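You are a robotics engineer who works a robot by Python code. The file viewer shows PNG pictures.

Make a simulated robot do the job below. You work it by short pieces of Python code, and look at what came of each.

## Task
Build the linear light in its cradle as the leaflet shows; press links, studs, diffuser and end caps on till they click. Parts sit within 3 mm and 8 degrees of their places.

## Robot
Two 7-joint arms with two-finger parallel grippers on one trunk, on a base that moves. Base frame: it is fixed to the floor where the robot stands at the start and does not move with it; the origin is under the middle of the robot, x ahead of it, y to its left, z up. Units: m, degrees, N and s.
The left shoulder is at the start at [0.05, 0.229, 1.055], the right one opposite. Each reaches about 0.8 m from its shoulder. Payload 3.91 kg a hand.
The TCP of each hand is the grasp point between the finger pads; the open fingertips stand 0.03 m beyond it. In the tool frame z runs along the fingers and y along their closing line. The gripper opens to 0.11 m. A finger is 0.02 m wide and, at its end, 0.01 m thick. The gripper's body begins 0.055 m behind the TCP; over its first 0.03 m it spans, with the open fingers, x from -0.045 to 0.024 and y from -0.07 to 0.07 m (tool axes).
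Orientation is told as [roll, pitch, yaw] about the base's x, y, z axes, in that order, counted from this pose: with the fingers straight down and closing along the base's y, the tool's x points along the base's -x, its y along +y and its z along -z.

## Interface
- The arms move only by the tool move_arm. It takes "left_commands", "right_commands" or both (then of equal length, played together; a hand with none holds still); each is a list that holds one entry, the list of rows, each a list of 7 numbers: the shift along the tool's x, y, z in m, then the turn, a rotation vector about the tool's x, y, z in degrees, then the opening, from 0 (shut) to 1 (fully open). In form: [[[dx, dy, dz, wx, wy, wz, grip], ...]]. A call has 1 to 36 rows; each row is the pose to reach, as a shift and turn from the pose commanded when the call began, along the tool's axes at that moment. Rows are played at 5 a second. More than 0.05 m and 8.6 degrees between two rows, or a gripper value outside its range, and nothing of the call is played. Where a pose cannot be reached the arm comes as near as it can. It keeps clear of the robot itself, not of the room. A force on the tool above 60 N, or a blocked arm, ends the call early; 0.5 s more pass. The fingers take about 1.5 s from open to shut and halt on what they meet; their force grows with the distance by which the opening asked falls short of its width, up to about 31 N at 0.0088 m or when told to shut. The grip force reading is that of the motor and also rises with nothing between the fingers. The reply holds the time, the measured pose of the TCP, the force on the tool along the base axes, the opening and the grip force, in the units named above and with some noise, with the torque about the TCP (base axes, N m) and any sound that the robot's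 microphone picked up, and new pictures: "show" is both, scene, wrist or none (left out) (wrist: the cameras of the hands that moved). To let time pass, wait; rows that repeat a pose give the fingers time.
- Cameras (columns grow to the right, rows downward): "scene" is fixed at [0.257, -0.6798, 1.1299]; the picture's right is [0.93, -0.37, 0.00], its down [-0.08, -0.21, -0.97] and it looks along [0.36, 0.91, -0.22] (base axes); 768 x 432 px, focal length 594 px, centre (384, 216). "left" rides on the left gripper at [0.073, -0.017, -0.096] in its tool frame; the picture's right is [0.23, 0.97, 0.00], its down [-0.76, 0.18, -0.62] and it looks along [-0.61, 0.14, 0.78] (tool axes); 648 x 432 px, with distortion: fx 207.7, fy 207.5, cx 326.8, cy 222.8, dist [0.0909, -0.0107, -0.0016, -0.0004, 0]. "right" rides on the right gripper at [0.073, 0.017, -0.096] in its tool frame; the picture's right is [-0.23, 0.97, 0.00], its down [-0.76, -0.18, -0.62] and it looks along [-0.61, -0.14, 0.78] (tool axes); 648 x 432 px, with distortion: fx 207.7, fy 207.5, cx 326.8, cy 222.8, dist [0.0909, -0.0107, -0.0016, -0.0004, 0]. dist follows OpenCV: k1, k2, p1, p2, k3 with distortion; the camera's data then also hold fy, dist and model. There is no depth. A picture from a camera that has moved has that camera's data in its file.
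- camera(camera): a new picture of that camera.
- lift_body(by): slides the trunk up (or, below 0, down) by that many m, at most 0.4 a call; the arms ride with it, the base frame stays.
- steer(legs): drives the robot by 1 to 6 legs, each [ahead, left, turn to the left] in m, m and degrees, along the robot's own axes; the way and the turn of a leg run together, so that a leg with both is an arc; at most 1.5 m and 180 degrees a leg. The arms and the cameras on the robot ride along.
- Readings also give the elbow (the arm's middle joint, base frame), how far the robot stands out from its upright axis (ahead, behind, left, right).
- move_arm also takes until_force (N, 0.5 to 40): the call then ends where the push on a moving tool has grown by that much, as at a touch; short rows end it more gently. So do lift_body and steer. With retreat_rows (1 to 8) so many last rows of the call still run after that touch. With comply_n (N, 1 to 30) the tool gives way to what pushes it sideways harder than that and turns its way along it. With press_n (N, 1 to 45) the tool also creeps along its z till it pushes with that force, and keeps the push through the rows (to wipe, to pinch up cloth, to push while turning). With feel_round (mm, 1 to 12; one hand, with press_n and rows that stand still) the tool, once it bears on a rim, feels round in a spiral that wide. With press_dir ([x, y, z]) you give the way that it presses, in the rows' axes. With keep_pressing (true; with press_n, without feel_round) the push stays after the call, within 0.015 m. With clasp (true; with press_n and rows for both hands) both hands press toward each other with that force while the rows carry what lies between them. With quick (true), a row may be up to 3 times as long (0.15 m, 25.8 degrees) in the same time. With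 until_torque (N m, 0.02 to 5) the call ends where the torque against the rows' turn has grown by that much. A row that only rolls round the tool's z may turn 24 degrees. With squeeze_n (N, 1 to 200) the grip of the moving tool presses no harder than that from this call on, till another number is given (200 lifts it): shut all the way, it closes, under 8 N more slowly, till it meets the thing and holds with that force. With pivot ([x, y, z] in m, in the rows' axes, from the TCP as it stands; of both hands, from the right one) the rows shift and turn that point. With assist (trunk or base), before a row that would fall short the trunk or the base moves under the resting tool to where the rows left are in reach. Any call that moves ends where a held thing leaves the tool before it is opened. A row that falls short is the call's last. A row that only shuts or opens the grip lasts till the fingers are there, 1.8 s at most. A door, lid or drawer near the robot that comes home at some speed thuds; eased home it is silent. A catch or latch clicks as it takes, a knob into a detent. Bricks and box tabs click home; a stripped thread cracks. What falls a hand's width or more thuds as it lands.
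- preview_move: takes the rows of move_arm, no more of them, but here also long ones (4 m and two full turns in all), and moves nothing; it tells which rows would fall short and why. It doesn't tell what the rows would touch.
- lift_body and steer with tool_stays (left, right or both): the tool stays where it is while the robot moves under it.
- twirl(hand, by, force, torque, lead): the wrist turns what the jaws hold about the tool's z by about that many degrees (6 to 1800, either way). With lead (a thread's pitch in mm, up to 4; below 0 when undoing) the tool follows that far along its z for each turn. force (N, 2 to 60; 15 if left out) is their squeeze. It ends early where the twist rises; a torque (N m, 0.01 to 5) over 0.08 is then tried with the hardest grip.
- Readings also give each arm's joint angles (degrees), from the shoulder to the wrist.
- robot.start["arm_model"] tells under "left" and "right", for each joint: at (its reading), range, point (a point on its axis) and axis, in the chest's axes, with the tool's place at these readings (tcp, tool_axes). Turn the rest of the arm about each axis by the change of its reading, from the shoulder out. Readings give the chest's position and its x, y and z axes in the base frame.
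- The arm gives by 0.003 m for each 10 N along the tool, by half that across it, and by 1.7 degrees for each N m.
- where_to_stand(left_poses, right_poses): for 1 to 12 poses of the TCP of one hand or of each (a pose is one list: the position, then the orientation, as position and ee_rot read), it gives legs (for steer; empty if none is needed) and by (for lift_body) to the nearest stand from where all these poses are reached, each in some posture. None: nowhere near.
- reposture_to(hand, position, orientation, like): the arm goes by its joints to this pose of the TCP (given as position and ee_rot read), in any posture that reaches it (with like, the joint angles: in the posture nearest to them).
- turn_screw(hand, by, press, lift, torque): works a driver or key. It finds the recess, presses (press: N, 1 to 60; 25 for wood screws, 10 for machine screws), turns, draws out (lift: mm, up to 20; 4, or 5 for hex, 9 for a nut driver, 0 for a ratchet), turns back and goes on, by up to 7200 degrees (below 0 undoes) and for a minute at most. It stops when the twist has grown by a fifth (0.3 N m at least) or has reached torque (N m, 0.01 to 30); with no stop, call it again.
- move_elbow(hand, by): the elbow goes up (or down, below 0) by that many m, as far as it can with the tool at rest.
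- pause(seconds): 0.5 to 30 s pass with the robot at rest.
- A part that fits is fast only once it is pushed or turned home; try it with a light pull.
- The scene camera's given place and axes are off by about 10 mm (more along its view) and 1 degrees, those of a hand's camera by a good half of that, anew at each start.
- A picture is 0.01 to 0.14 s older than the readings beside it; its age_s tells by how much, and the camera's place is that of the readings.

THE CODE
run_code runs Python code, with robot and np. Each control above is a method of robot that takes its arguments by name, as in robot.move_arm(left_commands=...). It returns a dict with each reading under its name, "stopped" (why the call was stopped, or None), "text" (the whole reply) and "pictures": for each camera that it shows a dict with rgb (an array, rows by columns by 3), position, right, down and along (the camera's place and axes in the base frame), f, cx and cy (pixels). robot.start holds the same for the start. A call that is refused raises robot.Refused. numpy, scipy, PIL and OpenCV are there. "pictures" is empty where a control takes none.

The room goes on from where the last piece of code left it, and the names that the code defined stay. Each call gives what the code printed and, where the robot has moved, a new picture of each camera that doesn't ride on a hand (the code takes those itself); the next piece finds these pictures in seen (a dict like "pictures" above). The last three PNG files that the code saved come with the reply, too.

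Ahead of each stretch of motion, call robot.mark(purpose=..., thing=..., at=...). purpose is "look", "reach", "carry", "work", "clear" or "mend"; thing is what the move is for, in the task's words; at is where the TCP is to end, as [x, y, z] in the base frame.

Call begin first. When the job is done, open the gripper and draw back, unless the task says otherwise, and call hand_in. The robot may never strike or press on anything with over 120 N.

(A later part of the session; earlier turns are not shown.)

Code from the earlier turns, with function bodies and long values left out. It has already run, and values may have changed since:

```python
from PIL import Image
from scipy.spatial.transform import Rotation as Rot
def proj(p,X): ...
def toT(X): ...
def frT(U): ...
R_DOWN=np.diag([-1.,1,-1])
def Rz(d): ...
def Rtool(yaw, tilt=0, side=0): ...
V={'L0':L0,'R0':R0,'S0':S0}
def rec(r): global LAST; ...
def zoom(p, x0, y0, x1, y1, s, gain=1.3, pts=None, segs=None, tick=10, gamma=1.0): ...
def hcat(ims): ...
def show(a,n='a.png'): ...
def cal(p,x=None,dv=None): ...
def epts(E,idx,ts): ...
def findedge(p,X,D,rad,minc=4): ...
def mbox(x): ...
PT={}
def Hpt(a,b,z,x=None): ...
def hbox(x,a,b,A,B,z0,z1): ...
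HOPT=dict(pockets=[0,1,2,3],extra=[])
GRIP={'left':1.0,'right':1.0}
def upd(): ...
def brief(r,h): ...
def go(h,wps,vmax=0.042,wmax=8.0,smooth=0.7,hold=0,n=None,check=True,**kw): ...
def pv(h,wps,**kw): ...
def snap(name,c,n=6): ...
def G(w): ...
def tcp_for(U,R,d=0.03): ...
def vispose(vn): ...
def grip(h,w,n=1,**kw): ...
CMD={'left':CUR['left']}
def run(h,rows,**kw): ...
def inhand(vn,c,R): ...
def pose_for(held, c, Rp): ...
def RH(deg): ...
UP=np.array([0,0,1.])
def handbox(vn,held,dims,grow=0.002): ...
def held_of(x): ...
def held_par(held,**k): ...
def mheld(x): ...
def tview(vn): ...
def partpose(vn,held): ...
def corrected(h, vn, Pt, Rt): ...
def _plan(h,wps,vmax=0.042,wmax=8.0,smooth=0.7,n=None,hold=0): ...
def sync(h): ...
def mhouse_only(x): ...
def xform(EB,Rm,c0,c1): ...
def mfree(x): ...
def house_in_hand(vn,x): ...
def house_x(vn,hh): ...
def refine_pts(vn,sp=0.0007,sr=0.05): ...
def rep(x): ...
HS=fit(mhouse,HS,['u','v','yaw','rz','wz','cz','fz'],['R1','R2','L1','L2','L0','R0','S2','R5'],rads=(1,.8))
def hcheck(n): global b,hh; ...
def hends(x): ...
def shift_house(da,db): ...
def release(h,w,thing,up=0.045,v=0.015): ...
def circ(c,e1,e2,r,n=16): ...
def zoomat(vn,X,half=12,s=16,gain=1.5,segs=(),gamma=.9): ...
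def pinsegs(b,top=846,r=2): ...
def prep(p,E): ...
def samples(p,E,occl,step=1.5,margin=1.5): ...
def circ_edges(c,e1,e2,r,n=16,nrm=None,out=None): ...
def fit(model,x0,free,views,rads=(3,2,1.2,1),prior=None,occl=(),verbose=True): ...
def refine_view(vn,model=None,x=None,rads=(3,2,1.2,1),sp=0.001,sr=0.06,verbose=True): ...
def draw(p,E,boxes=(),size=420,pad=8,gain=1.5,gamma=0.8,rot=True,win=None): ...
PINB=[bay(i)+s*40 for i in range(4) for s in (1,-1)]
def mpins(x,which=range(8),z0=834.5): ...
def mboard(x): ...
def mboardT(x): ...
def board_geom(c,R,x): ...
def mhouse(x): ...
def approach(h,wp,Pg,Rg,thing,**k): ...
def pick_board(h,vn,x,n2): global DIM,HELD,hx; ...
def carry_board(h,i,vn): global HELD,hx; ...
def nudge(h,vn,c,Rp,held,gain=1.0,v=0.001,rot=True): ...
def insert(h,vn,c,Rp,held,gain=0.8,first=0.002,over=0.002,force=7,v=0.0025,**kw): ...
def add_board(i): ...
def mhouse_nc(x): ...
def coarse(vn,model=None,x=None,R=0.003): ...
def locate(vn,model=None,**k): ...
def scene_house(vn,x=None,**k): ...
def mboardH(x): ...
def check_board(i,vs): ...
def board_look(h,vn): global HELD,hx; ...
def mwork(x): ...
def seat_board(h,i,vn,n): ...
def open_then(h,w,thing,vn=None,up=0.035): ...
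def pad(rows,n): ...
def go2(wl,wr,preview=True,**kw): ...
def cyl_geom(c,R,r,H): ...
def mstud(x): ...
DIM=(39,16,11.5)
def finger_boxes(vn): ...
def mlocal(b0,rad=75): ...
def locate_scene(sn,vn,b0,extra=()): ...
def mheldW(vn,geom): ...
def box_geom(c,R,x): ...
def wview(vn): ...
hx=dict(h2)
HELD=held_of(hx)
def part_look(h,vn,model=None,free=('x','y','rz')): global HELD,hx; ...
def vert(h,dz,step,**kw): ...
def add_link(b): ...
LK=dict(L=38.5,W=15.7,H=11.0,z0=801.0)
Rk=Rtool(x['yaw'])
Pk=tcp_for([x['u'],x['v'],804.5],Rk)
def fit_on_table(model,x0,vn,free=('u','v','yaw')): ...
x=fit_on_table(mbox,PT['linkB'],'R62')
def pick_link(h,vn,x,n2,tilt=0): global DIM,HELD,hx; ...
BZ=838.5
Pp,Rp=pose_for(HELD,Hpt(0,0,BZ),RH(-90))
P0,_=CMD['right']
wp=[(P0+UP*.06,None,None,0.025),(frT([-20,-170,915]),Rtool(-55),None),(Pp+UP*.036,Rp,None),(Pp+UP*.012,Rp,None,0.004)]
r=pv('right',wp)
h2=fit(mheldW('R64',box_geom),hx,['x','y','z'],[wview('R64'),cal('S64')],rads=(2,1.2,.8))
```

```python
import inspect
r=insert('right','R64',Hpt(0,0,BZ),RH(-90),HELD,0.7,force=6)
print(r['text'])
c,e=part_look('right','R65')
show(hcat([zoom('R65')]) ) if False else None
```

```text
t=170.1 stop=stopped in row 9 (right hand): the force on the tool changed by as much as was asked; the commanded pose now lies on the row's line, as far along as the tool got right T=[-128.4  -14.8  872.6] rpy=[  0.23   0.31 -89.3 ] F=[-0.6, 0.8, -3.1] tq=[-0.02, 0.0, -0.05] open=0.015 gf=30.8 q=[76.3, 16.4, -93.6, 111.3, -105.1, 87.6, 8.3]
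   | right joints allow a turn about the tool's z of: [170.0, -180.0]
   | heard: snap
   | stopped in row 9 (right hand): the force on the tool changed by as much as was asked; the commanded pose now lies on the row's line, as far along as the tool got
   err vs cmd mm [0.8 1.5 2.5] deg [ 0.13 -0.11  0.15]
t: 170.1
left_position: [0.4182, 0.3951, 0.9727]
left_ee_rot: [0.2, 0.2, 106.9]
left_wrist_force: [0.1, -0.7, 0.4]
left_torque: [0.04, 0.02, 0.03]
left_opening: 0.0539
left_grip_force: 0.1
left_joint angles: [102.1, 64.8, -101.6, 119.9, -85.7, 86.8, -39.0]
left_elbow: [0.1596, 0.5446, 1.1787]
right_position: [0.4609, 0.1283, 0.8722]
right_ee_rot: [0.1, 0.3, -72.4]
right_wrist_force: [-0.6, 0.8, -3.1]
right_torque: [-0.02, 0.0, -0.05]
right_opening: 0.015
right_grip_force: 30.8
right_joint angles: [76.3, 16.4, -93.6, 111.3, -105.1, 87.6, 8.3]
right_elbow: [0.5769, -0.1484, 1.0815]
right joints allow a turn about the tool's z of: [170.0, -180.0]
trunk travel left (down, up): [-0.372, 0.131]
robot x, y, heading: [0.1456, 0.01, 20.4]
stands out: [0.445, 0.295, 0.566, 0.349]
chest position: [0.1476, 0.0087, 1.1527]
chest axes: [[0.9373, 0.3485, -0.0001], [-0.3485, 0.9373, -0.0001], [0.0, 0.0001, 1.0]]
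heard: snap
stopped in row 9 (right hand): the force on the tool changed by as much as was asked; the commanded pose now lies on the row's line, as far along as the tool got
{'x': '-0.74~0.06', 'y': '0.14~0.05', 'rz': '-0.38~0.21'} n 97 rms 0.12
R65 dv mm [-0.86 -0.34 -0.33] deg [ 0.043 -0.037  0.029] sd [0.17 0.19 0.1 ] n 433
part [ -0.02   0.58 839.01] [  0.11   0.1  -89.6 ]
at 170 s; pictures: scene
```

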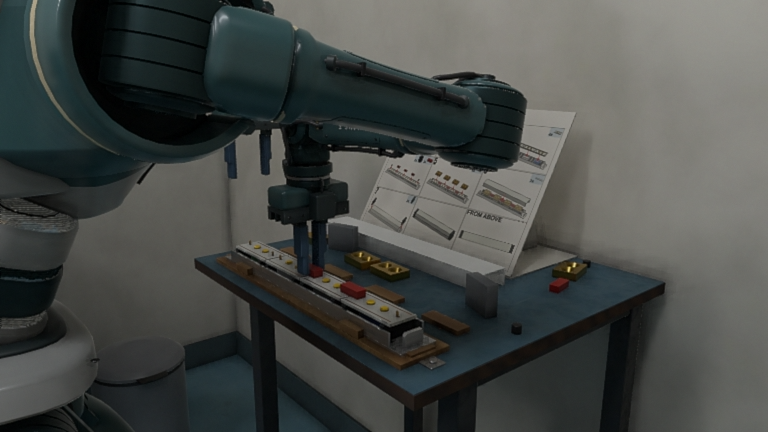

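```python
robot.mark(purpose='work',thing='link',at=list(CMD['right'][0]))
r=vert('right',-0.006,0.0015,until_force=12)
r=vert('right',0.003,0.0006,until_force=1.6)
c,e=part_look('right','R66')
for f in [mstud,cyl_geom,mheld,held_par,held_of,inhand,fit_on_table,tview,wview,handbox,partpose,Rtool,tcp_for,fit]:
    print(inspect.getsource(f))
print(PT)
```

```text
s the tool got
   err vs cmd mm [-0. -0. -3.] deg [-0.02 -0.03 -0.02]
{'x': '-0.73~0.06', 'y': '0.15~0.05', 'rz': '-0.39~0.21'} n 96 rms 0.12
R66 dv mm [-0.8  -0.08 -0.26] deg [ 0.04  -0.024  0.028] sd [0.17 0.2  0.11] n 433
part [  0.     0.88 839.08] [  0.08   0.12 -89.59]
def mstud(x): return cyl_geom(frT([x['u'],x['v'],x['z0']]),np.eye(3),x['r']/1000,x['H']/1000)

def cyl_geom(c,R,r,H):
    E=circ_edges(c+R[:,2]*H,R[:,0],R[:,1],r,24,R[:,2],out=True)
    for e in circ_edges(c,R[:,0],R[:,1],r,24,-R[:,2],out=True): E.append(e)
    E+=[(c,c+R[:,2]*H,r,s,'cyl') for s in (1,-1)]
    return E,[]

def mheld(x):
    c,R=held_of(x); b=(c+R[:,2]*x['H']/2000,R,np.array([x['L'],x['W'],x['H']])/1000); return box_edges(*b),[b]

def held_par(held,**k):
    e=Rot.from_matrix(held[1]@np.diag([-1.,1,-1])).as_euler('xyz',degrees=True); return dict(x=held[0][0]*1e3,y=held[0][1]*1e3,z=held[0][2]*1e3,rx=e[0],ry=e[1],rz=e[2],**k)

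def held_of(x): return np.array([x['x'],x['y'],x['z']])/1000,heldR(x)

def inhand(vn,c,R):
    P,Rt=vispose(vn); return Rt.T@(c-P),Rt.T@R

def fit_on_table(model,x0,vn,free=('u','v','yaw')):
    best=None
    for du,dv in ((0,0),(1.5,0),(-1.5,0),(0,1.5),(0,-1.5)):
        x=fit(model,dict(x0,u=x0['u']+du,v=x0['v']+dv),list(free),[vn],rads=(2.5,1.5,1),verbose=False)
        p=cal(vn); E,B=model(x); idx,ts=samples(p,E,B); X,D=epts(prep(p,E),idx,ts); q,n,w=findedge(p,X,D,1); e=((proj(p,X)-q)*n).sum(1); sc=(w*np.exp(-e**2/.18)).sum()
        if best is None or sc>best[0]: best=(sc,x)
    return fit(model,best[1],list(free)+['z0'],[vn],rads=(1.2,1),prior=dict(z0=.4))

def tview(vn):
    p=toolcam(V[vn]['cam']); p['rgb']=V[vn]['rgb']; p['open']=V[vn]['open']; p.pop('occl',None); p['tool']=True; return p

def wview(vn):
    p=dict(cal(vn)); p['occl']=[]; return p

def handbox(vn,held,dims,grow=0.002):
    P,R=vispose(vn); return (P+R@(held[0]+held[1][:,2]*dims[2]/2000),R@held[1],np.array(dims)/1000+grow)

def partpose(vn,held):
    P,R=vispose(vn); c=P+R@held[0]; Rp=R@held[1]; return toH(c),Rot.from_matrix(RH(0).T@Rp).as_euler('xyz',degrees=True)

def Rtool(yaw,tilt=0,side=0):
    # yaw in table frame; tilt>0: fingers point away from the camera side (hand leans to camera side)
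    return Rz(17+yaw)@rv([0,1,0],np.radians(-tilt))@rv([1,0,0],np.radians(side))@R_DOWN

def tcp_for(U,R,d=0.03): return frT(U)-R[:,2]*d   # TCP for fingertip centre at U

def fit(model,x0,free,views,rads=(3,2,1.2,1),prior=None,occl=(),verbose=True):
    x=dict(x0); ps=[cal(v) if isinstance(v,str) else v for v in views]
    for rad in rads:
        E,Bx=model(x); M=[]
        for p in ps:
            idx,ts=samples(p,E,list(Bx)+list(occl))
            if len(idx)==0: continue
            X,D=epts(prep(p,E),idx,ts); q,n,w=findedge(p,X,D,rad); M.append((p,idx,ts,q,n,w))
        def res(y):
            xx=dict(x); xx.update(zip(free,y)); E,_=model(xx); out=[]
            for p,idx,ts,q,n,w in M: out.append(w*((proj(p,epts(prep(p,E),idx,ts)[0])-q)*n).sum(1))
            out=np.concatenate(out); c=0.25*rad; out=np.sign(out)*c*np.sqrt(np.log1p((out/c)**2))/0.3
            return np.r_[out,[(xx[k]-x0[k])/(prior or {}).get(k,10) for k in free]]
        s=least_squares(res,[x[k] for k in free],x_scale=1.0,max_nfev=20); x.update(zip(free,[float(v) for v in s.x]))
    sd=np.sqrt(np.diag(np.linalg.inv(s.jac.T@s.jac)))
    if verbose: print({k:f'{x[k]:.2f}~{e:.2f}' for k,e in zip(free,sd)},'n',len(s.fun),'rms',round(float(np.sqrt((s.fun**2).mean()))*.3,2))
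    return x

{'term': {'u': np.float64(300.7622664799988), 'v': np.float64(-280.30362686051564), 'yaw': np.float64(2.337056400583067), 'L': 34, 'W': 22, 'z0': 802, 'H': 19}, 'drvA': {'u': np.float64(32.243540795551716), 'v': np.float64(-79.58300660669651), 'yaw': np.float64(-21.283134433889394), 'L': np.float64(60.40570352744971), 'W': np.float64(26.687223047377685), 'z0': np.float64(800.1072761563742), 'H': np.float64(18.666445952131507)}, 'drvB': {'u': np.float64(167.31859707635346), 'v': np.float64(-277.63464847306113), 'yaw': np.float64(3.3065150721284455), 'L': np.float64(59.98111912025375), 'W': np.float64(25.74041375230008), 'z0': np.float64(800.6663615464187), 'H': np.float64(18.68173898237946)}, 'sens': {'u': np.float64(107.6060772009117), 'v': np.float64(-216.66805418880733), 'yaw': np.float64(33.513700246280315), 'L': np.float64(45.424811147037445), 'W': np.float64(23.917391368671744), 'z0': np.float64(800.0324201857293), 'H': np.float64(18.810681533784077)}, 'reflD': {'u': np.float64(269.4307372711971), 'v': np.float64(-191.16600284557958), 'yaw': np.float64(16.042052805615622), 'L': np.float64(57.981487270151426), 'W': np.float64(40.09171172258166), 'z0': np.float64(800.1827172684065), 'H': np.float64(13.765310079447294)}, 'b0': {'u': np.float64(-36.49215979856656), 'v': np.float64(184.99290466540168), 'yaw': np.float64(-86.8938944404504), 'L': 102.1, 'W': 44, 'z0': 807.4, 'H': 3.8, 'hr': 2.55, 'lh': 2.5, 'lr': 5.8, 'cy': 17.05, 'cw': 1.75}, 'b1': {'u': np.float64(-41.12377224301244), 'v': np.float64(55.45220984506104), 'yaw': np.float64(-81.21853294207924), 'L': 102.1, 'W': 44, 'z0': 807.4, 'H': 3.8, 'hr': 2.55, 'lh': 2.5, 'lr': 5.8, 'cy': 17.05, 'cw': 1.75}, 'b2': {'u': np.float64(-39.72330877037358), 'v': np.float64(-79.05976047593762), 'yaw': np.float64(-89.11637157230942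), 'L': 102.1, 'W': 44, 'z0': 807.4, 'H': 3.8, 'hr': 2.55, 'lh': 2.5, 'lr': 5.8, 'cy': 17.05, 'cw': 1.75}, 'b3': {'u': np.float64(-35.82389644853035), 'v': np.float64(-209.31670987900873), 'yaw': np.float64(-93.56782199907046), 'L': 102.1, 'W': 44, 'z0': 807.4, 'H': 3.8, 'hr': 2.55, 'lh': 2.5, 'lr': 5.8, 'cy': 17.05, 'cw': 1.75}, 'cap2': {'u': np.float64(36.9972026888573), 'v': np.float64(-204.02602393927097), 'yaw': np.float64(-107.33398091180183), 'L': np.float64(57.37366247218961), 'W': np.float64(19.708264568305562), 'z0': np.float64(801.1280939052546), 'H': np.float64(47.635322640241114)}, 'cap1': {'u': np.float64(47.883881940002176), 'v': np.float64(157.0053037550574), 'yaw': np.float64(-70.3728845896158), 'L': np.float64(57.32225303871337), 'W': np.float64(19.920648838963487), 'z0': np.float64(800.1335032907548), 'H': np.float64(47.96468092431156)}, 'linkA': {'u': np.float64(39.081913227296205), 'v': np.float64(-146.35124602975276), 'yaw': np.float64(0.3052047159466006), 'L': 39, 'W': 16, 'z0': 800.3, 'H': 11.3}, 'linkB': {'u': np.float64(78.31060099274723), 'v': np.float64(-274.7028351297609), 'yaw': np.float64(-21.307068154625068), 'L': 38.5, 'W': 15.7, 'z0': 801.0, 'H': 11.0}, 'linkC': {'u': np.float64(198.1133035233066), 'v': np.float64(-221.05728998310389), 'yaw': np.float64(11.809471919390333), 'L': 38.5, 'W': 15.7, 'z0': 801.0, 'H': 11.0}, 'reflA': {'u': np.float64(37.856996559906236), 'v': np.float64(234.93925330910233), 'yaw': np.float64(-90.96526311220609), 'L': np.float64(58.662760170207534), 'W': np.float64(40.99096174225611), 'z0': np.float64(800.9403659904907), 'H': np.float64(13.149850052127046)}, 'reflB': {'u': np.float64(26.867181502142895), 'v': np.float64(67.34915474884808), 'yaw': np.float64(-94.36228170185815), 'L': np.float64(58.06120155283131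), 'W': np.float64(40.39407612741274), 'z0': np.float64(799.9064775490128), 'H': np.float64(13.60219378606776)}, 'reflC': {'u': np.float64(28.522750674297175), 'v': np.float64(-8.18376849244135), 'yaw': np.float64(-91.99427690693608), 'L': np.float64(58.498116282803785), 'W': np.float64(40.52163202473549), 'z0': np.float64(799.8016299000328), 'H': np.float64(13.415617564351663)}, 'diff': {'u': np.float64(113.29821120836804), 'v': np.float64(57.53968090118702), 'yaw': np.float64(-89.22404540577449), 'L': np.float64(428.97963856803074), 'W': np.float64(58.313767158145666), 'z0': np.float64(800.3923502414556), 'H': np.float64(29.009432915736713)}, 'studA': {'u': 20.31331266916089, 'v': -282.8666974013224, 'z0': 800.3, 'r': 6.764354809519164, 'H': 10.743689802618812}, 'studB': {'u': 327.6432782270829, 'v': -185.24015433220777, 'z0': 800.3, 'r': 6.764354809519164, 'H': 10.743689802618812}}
at 173 s; pictures: scene
```

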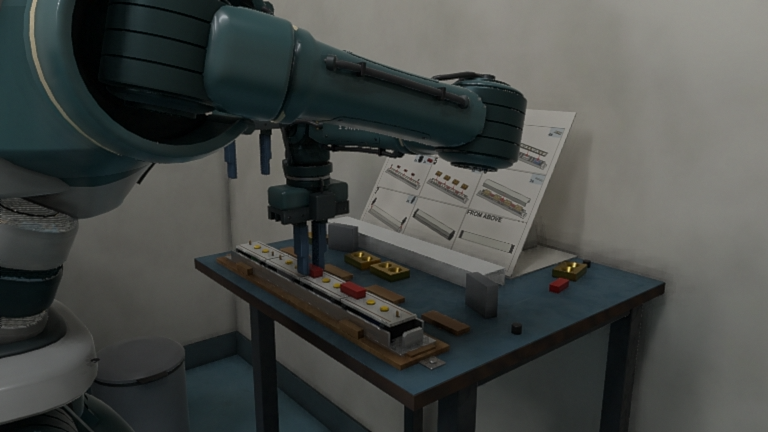

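```python
x=PT['studA']; Rk=Rtool(-90); Pg=tcp_for([x['u'],x['v'],804],Rk)
wp=open_then('right',26,'link','R66',up=0.035); add_link(0)
print(LAST['right_wrist_force'])
wp+=[(Pg+UP*0.07,Rk,G(28)),(Pg+UP*0.040,Rk,None,0.02),(Pg+UP*0.022,Rk,None,0.006)]
r=approach('right',wp,Pg,Rk,'stud')
snap('R67','right')
xs=fit_on_table(mstud,x,'R67',free=('u','v'))
show(hcat([draw('R67',*mstud(xs)),V['R67']['rgb'][::-1,::-1]]))
```

```text
t=173.3 stop=None right T=[-128.5  -16.1  871.9] rpy=[ -0.04  -0.08 -89.3 ] F=[0.3, 0.5, 0.6] tq=[0.05, 0.01, 0.01] open=0.0263 gf=0.0 q=[76.3, 16.5, -93.6, 111.1, -104.7, 87.9, 8.0]
   | left_mean force: [0.05, -0.2, 0.2]
   | right_mean force: [-0.28, 0.23, -0.37]
   | right joints allow a turn about the tool's z of: [170.0, -180.0]
   err vs cmd mm [ 0.1 -1.2 -0.7] deg [-0.46  0.34 -0.07]
[0.3, 0.5, 0.6]
16 every row is in reach
t=176.8 stop=None right T=[  18.1 -285.7  856.8] rpy=[ -0.28  -0.47 -90.26] F=[-0.4, 0.1, 0.3] tq=[-0.01, 0.0, 0.04] open=0.0277 gf=0.0 q=[76.3, 53.9, -90.6, 97.7, -99.7, 80.1, -41.5]
   | right joints allow a turn about the tool's z of: [210.0, -130.0]
   err vs cmd mm [-2.2 -2.8  0.8] deg [-0.47  0.28 -0.27]
{'u': '20.26~0.10', 'v': '-282.97~0.22', 'z0': '800.30~0.38'} n 43 rms 0.13
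Traceback (most recent call last):
  File "code85", line 8, in <module>
    show(hcat([draw('R67',*mstud(xs)),V['R67']['rgb'][::-1,::-1]]))
    ~~~~^^^^^^^^^^^^^^^^^^^^^^^^^^^^^^^^^^^^^^^^^^^^^^^^^^^^^^^^^^^
  File "code10", line 30, in show
    def show(a,n='a.png'): Image.fromarray(np.ascontiguousarray(a)).save(n)
                           ~~~~~~~~~~~~~~~^^^^^^^^^^^^^^^^^^^^^^^^^
TypeError: Cannot handle this data type: (1, 1, 3), <f4
at 177 s; pictures: scene
```

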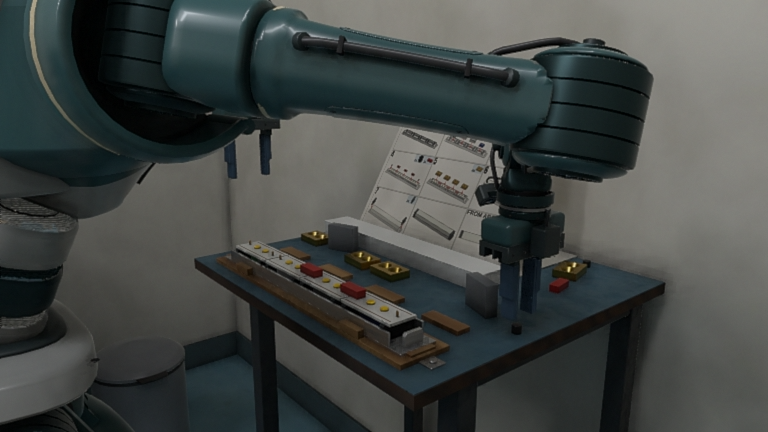

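```python
def show(a,n='a.png'): Image.fromarray(np.ascontiguousarray(np.clip(a,0,255).astype(np.uint8))).save(n)
show(hcat([draw('R67',*mstud(xs)),np.clip(V['R67']['rgb'][::-1,::-1]*1.4,0,255).astype(np.uint8)]))
print(toT(vispose('R67')[0]))
```

```text
[  18.6093 -285.6126  856.8515]
at 177 s; pictures: a.png
```

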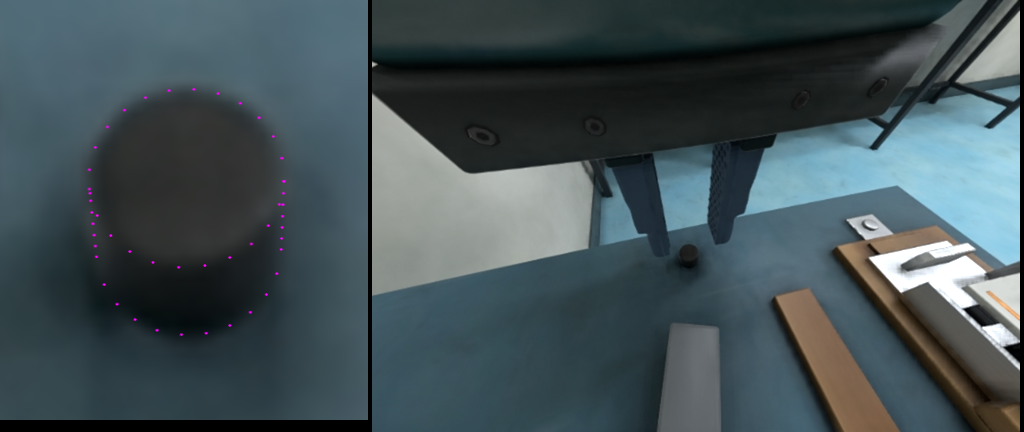

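```python
def mheldS(x):
    c,R=held_of(x); return cyl_geom(c,R,x['r']/1000,x['H']/1000)
def pick_stud(h,vn,x,n2,Rk,zt=803.5):
    global HELD,hx,DIM
    Pk=tcp_for([x['u'],x['v'],zt],Rk)
    Pt,Rt=corrected(h,vn,Pk,Rk)
    go(h,[(Pt,Rt,G(24))],vmax=0.006)
    grip(h,0,squeeze_n=200)
    snap(n2,h); snap('S'+n2[1:],'scene'); x2=fit_on_table(mstud,x,n2,free=('u','v'))
    yaw=Rot.from_matrix(Rk@R_DOWN.T).as_euler('zyx',degrees=True)
    Rp=Rz(np.degrees(np.arctan2(-Rk[0,1],Rk[1,1])))
    HELD=inhand(n2,frT([x2['u'],x2['v'],x2['z0']]),Rp); hx=held_par(HELD,r=x['r'],H=x['H']); print({k:round(hx[k],2) for k in ('x','y','z','rx','ry','rz')})
    DIM=(14,14,11)
    P,R=vispose(n2); CMD[h]=(P+UP*(800.3-x2['z0'])/1000,R)
    return x2
x2=pick_stud('right','R67',xs,'R68',Rtool(-90))
show(hcat([draw('R68',*mstud(x2)),draw(tview('R68'),*mheldS(hx)),draw('S68',*mstud(x2),pad=20)]))
```

```text
t=178.3 stop=None right T=[  20.2 -282.4  833.3] rpy=[  0.03  -0.05 -90.16] F=[0.6, -0.2, 0.3] tq=[0.01, -0.02, 0.02] open=0.0243 gf=0.0 q=[73.9, 52.5, -91.3, 95.7, -101.4, 77.1, -41.8]
   | right joints allow a turn about the tool's z of: [210.0, -130.0]
   err vs cmd mm [-1.8 -2.1  0.7] deg [-0.51  0.2  -0.36]
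t=179.1 stop=None right T=[  20.2 -282.4  833.3] rpy=[  0.06  -0.05 -90.17] F=[0.7, 0.5, -1.1] tq=[0.0, 0.0, 0.0] open=0.0132 gf=30.8 q=[73.9, 52.5, -91.3, 95.7, -101.4, 77.2, -41.8]
   | left_mean force: [0.26, 0.09, -0.29]
   | right_mean force: [-0.18, -0.38, 0.16]
   | right joints allow a turn about the tool's z of: [210.0, -130.0]
   err vs cmd mm [-1.8 -2.1  0.7] deg [-0.51  0.16 -0.36]
{'u': '20.38~0.15', 'v': '-282.54~0.30', 'z0': '800.29~0.40'} n 33 rms 0.09
{'x': np.float64(-0.41), 'y': np.float64(0.37), 'z': np.float64(32.62), 'rx': np.float64(0.09), 'ry': np.float64(0.03), 'rz': np.float64(-0.15)}
at 179 s; pictures: scene, a.png
```

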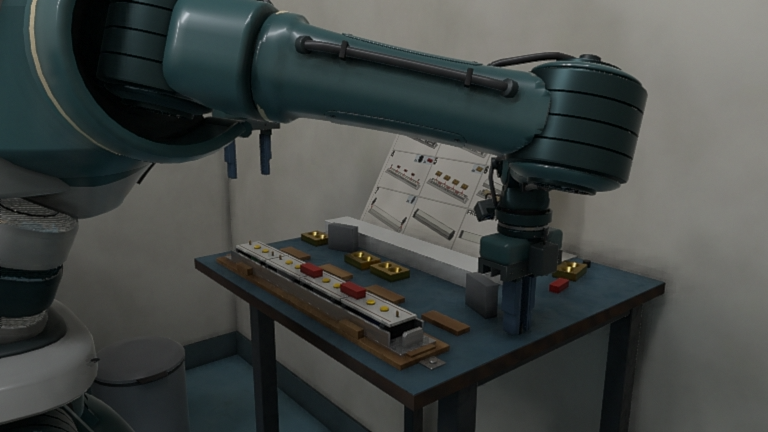

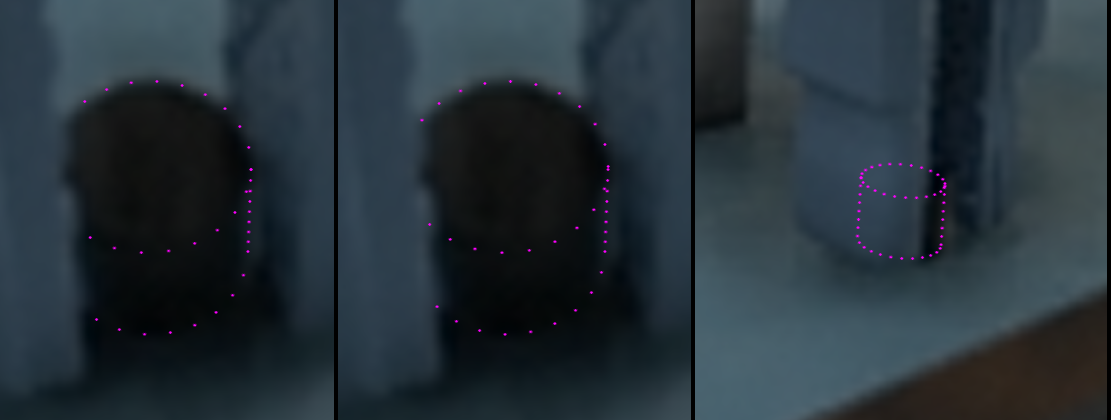

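```python
print(PINB,HOPT['pins'])
Pw,Rw=pose_for(HELD,Hpt(0,-197.5,851),RH(-90)); Pc,Rc=CMD['right']
wp=[(Pc+UP*0.02,Rc,None,0.015),(np.r_[(0.75*Pc+0.25*Pw)[:2],Pw[2]+0.025],None,None),(Pw+UP*0.022,Rw,None,0.03),(Pw,Rw,None,0.005)]
r=pv('right',wp); assert 'every row' in r['text']
robot.mark(purpose='carry',thing='stud',at=list(Pw-UP*0.013))
go('right',wp)
c,e=part_look('right','R69',mheldS,('x','y'))
show(hcat([draw(tview('R69'),*mheldS(hx)),draw('R69',*mwork(HS),size=700)]))
```

```text
[np.float64(197.56477701864793), np.float64(117.56477701864793), np.float64(92.52159233954931), np.float64(12.521592339549315), np.float64(-12.521592339549315), np.float64(-92.52159233954931), np.float64(-117.56477701864793), np.float64(-197.56477701864793)] [0, 1, 2, 7]
13 every row is in reach
t=182.1 stop=None right T=[-126.5 -212.   883.7] rpy=[  0.19   0.16 -89.17] F=[-0.2, 0.1, -0.5] tq=[0.01, 0.0, 0.02] open=0.0132 gf=31.0 q=[76.6, 57.0, -92.1, 131.5, -104.4, 84.8, -12.1]
   | right joints allow a turn about the tool's z of: [190.0, -160.0]
   err vs cmd mm [-0.5  1.4  0.1] deg [ 0.19 -0.09  0.23]
{'x': '-0.34~0.09', 'y': '0.13~0.10'} n 35 rms 0.1
R69 dv mm [ 0.94 -0.31 -0.93] deg [-0.019 -0.022  0.023] sd [0.18 0.19 0.12] n 412
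part [   0.25 -196.35  851.94] [  0.11   0.15 -89.73]
at 182 s; pictures: scene, a.png
```

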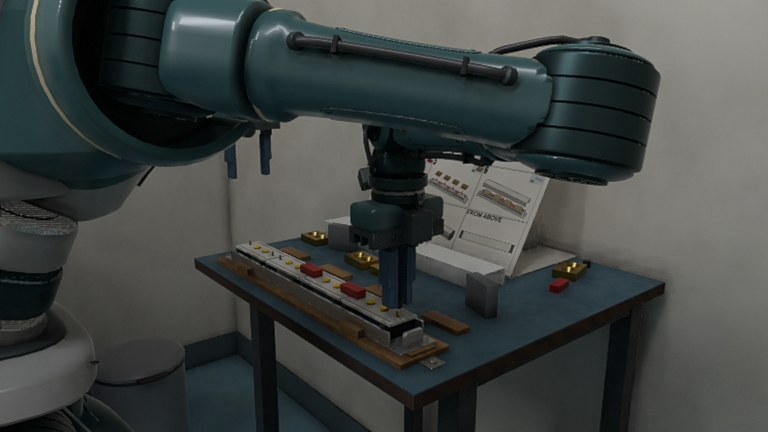

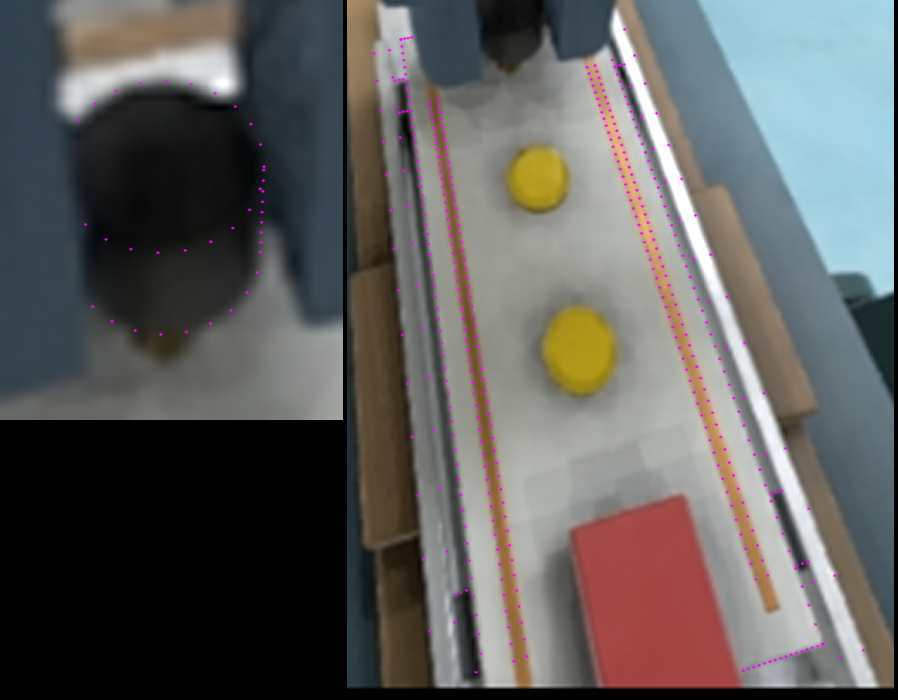

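```python
snap('S69','scene'); locate_scene('S69','R69',-197.5)
def pin_geom(b): return cyl_geom(Hpt(0,b,837.4),RH(0),0.002,0.008)
P,R=vispose('R69')
E=cyl_geom(P+R@HELD[0],R@HELD[1],hx['r']/1000,hx['H']/1000)[0]+pin_geom(PINB[7])[0]
show(hcat([draw(wview('S69'),E,pad=25,size=600),draw(wview('R69'),E,pad=12,size=600)]))
```

```text
S69 dv mm [-0.6   0.73  0.9 ] deg [0. 0. 0.] sd [0.37 0.76 0.38] n 239
at 182 s; pictures: a.png
```

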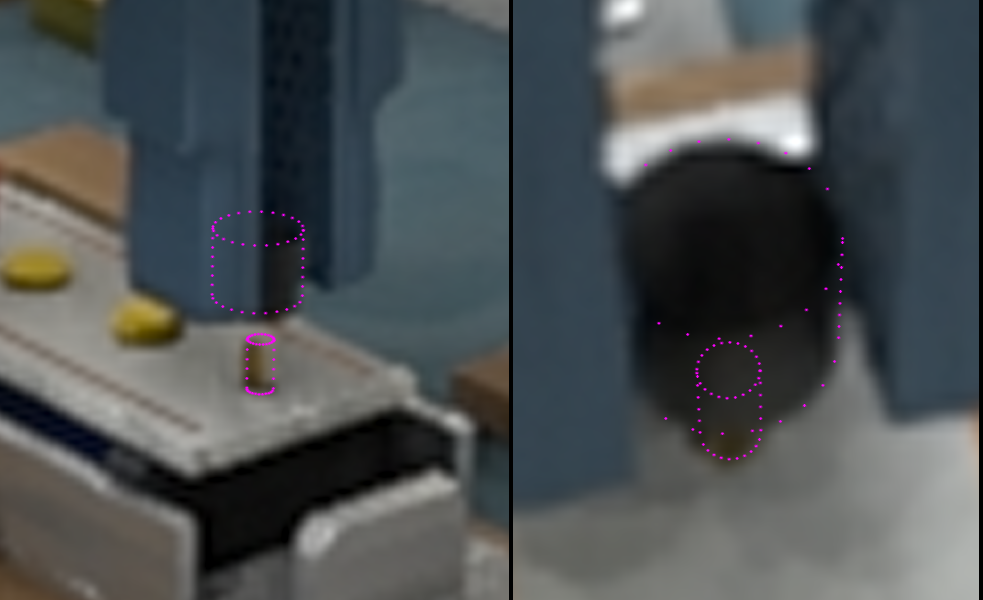

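```python
r=insert('right','R69',Hpt(0,PINB[7],838),RH(-90),HELD,0.8,first=0.003,force=6)
c,e=part_look('right','R70',mheldS,('x','y'))
```

```text
t=184.8 stop=stopped in row 10 (right hand): the force on the tool changed by as much as was asked; the commanded pose now lies on the row's line, as far along as the tool got right T=[-126.4 -211.5  870.9] rpy=[  0.15   0.21 -89.42] F=[-1.1, 3.5, 0.0] tq=[0.12, -0.03, -0.03] open=0.0131 gf=30.9 q=[75.0, 56.8, -93.0, 130.7, -106.5, 83.5, -12.1]
   | right joints allow a turn about the tool's z of: [190.0, -160.0]
   | heard: snap
   | stopped in row 10 (right hand): the force on the tool changed by as much as was asked; the commanded pose now lies on the row's line, as far along as the tool got
   err vs cmd mm [-0.3  2.8  3.2] deg [ 0.36 -0.14  0.18]
{'x': '-0.38~0.11', 'y': '0.24~0.13'} n 35 rms 0.1
R70 dv mm [ 0.2  -1.02  1.12] deg [-0.021 -0.023  0.048] sd [0.17 0.17 0.11] n 384
part [   0.33 -196.44  839.29] [  0.1    0.23 -89.99]
at 185 s; pictures: scene
```

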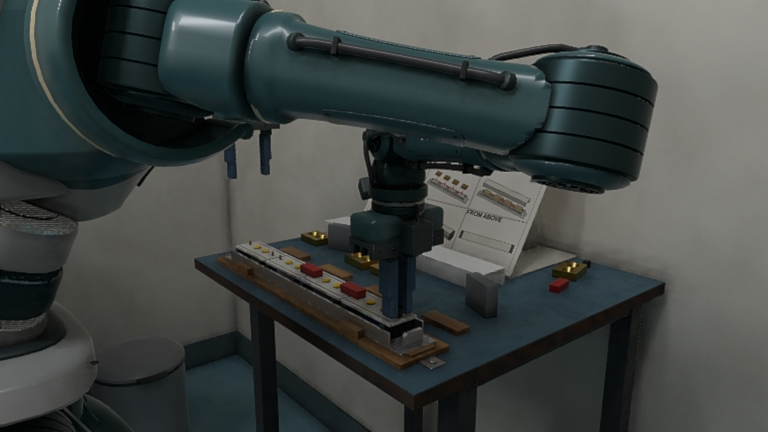

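```python
robot.mark(purpose='work',thing='stud',at=list(CMD['right'][0]))
r=vert('right',-0.006,0.0015,until_force=12); snap('R71a','right')
r=vert('right',0.003,0.0006,until_force=1.6)
c,e=part_look('right','R71',mheldS,('x','y'))
```

```text
t=186.4 stop=stopped in row 4 (right hand): the force on the tool changed by as much as was asked; the commanded pose now lies on the row's line, as far along as the tool got right T=[-126.4 -211.5  870.8] rpy=[  0.05   0.3  -89.38] F=[-2.8, 1.1, 1.4] tq=[0.06, 0.04, -0.02] open=0.0131 gf=31.6 q=[74.9, 56.8, -92.8, 130.7, -106.4, 83.5, -12.3]
   | right joints allow a turn about the tool's z of: [190.0, -160.0]
   | stopped in row 4 (right hand): the force on the tool changed by as much as was asked; the commanded pose now lies on the row's line, as far along as the tool got
   err vs cmd mm [-0.  -0.   5.9] deg [0.09 0.09 0.04]
t=187.2 stop=stopped in row 2 (right hand): the force on the tool changed by as much as was asked; the commanded pose now lies on the row's line, as far along as the tool got right T=[-126.5 -211.5  870.8] rpy=[  0.07   0.3  -89.38] F=[-1.7, 2.0, -0.4] tq=[0.05, 0.03, -0.04] open=0.0131 gf=31.2 q=[74.8, 56.9, -92.8, 130.7, -106.4, 83.5, -12.3]
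   | right joints allow a turn about the tool's z of: [190.0, -160.0]
   | stopped in row 2 (right hand): the force on the tool changed by as much as was asked; the commanded pose now lies on the row's line, as far along as the tool got
   err vs cmd mm [-0. -0. -3.] deg [ 0.   -0.02  0.  ]
{'x': '-0.45~0.11', 'y': '0.12~0.14'} n 35 rms 0.11
R71 dv mm [ 0.18 -1.02  1.1 ] deg [-0.009 -0.031  0.045] sd [0.17 0.17 0.11] n 383
part [   0.09 -196.5   839.16] [  0.05   0.32 -89.93]
at 187 s; pictures: scene
```

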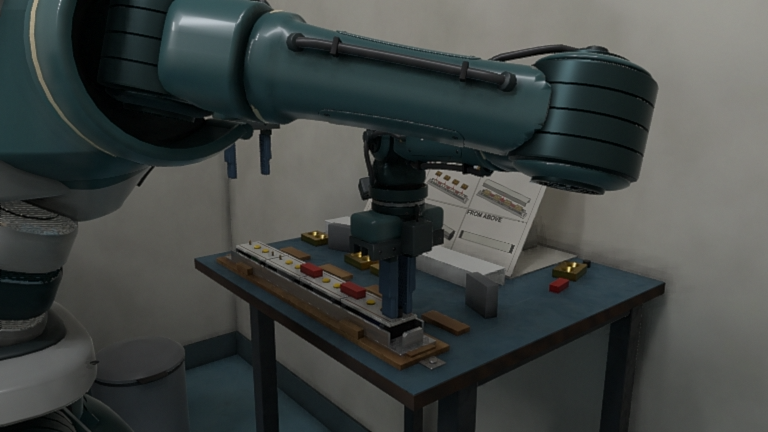

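```python
wp=open_then('right',26,'stud','R71',up=0.03)
print(LAST['right_wrist_force'])
Pc,Rc=CMD['right']
go('right',wp+[(Pc+UP*0.07,Rc,None)])
print(LAST['right_wrist_force'])
HOPT['extra'].append(lambda:hbox(HS,0,-197.5,15,15,837.5,850)); HOPT['pins']=[i for i in HOPT['pins'] if i!=7]
snap('S72','scene'); snap('R72','right')
show(hcat([zoom(V['S72'],300,250,460,370,4,tick=0),V['R72']['rgb'][::-1,::-1]]))
```

```text
t=187.7 stop=None right T=[-125.6 -213.   871.2] rpy=[ -0.23  -0.05 -89.36] F=[0.2, 0.0, -0.1] tq=[0.02, -0.01, 0.01] open=0.0262 gf=0.1 q=[74.9, 56.7, -92.9, 130.4, -106.1, 83.9, -12.5]
   | left_mean force: [-0.03, 0.24, -0.07]
   | right_mean force: [0.05, 0.54, 0.44]
   | right joints allow a turn about the tool's z of: [190.0, -160.0]
   err vs cmd mm [ 0.1 -0.5 -0.6] deg [-0.35  0.37 -0.03]
[0.2, 0.0, -0.1]
t=189.0 stop=None right T=[-123.4 -215.5  939.1] rpy=[ -0.24   0.01 -89.36] F=[0.8, -0.1, 0.4] tq=[0.05, -0.01, 0.0] open=0.0262 gf=0.1 q=[82.2, 58.0, -85.9, 132.8, -94.5, 91.1, -12.6]
   | right joints allow a turn about the tool's z of: [180.0, -160.0]
   err vs cmd mm [ 2.3 -3.  -2.7] deg [-0.28  0.38 -0.04]
[0.8, -0.1, 0.4]
at 189 s; pictures: scene, a.png
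```

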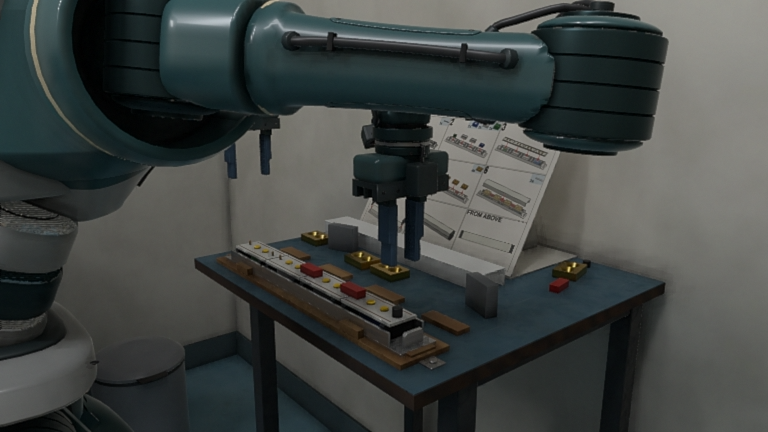

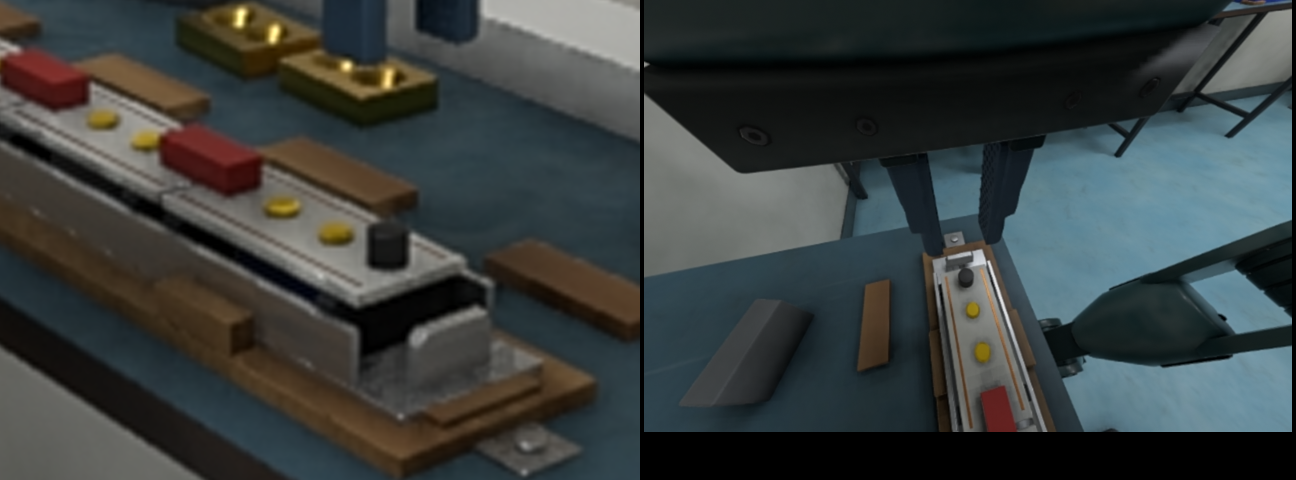

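```python
x=PT['linkC']; Rk=Rtool(x['yaw']); Pg=tcp_for([x['u'],x['v'],804],Rk)
robot.mark(purpose='reach',thing='link',at=list(Pg))
r=rec(robot.steer(legs=[[0,0,38]])); upd(); sync('left'); sync('right'); brief(r,'right'); brief(r,'left')
print(r['robot x, y, heading'])
for yaw,tilt in ((x['yaw'],0),(x['yaw'],8),(x['yaw']-180,0)):
    Rk=Rtool(yaw,tilt); Pg=tcp_for([x['u'],x['v'],804],Rk)
    wp=[(Pg+UP*0.08,Rk,G(28)),(Pg+UP*0.040,Rk,None,0.02),(Pg+UP*0.022,Rk,None,0.006)]
    pv('right',wp+[(Pg,Rk,None)])
```

```text
t=191.2 stop=None right T=[-85.7  27.4 939.4] rpy=[ -0.3   -0.09 -51.8 ] F=[0.5, -0.3, -0.5] tq=[0.03, -0.04, -0.02] open=0.0262 gf=0.1 q=[82.2, 58.0, -86.0, 132.8, -94.6, 91.1, -12.5]
t=191.2 stop=None left T=[-346.2  418.2  974.2] rpy=[  0.05   0.15 127.39] F=[-0.3, -0.1, 0.8] tq=[0.01, 0.01, 0.0] open=0.0539 gf=0.1 q=[102.3, 64.8, -101.4, 119.9, -85.4, 87.1, -39.0]
[0.1462, 0.0094, 57.9]
17 every row is in reach
16 every row is in reach
22 every row is in reach
at 191 s; pictures: scene
```

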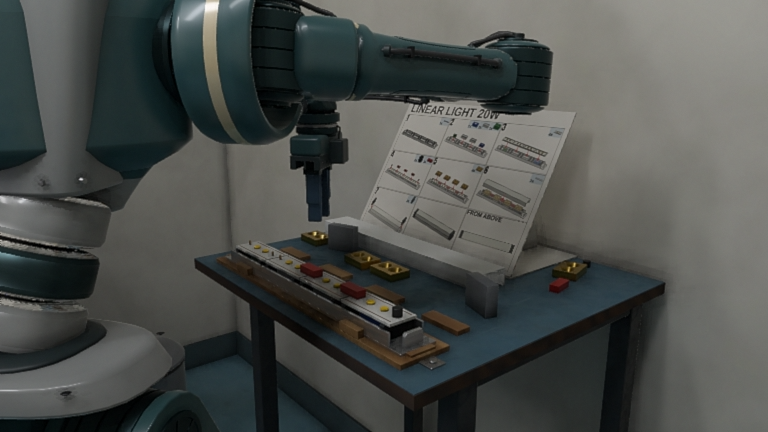

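```python
snap('S73','scene'); snap('R73','right')
def toolbox(P,R,x0,x1,y0,y1,z0,z1): return (P+R@np.array([x0+x1,y0+y1,z0+z1])/2000,R,np.array([x1-x0,y1-y0,z1-z0])/1000)
def boxsegs(p,b):
    c,R,d=b; S=[]
    for ax in range(3):
        o=[k for k in range(3) if k!=ax]
        for s1 in (-1,1):
            for s2 in (-1,1):
                q=c+R[:,o[0]]*d[o[0]]/2*s1+R[:,o[1]]*d[o[1]]/2*s2
                S.append(proj(p,np.array([q+R[:,ax]*d[ax]*t for t in np.linspace(-.5,.5,8)])))
    return S
ims=[]
for sn,vn in (('S69','R69'),('S73','R73'),('S68','R68')):
    p=cal(sn); P,R=vispose(vn); S=boxsegs(p,toolbox(P,R,-45,24,-70,70,-85,-55)); q=proj(p,np.array([P-R[:,2]*0.08]))[0]
    ims.append(zoom(p,q[0]-90,q[1]-110,q[0]+90,q[1]+110,2.4,gain=2,segs=S,tick=0,gamma=.8))
show(hcat(ims))
show(np.clip(V['R73']['rgb'][::-1,::-1]*1.3,0,255),'b.png')
```

```text
at 191 s; pictures: a.png, b.png
```

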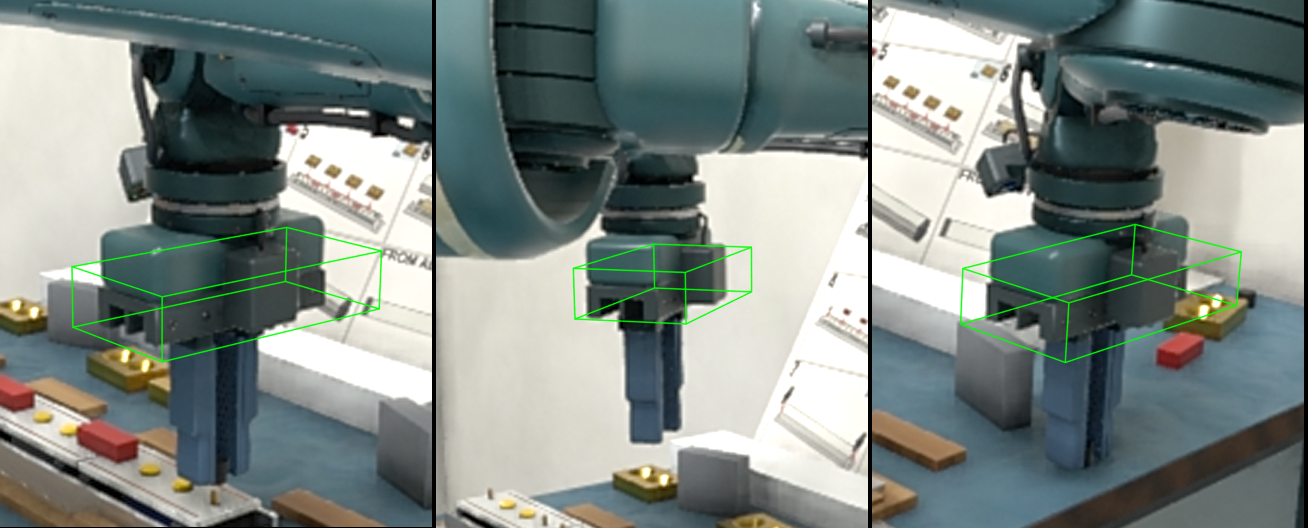

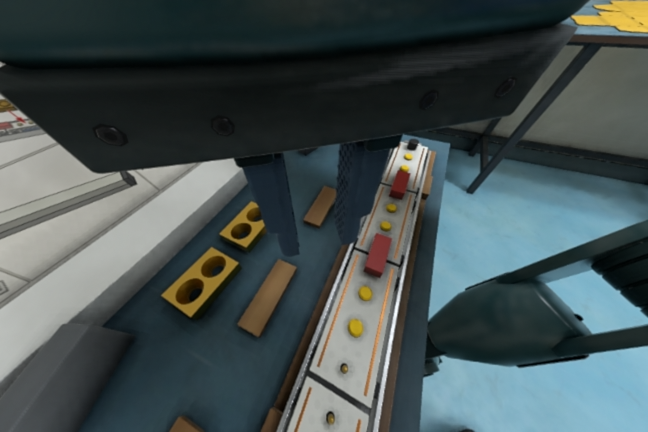

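```python
ims=[]
BODY=[(-24,24,-52,52,-100,-55),(-45,-24,-20,20,-95,-55),(-38,38,-38,38,-190,-100),(45,85,-5,40,-150,-90)]
for sn,vn in (('S69','R69'),('S73','R73'),('S68','R68')):
    p=cal(sn); P,R=vispose(vn); S=sum([boxsegs(p,toolbox(P,R,*b)) for b in BODY],[]); q=proj(p,np.array([P-R[:,2]*0.08]))[0]
    ims.append(zoom(p,q[0]-90,q[1]-110,q[0]+90,q[1]+110,2.4,gain=2,segs=S,tick=0,gamma=.8))
show(hcat(ims))
p=cal('S73')
ln=lambda A,B:proj(p,np.array([frT(np.array(A)*(1-t)+np.array(B)*t) for t in np.linspace(0,1,6)]))
S=[ln((176,-145,802),(322,-145,1065)),ln((176,-145,802),(361,-145,802)),ln((359,-310,800),(359,-100,800)),ln((-187,-310,800),(359,-310,800))]
show(zoom(p,440,90,700,330,4,gain=1.6,segs=S),'b.png')
```

```text
at 191 s; pictures: a.png, b.png
```

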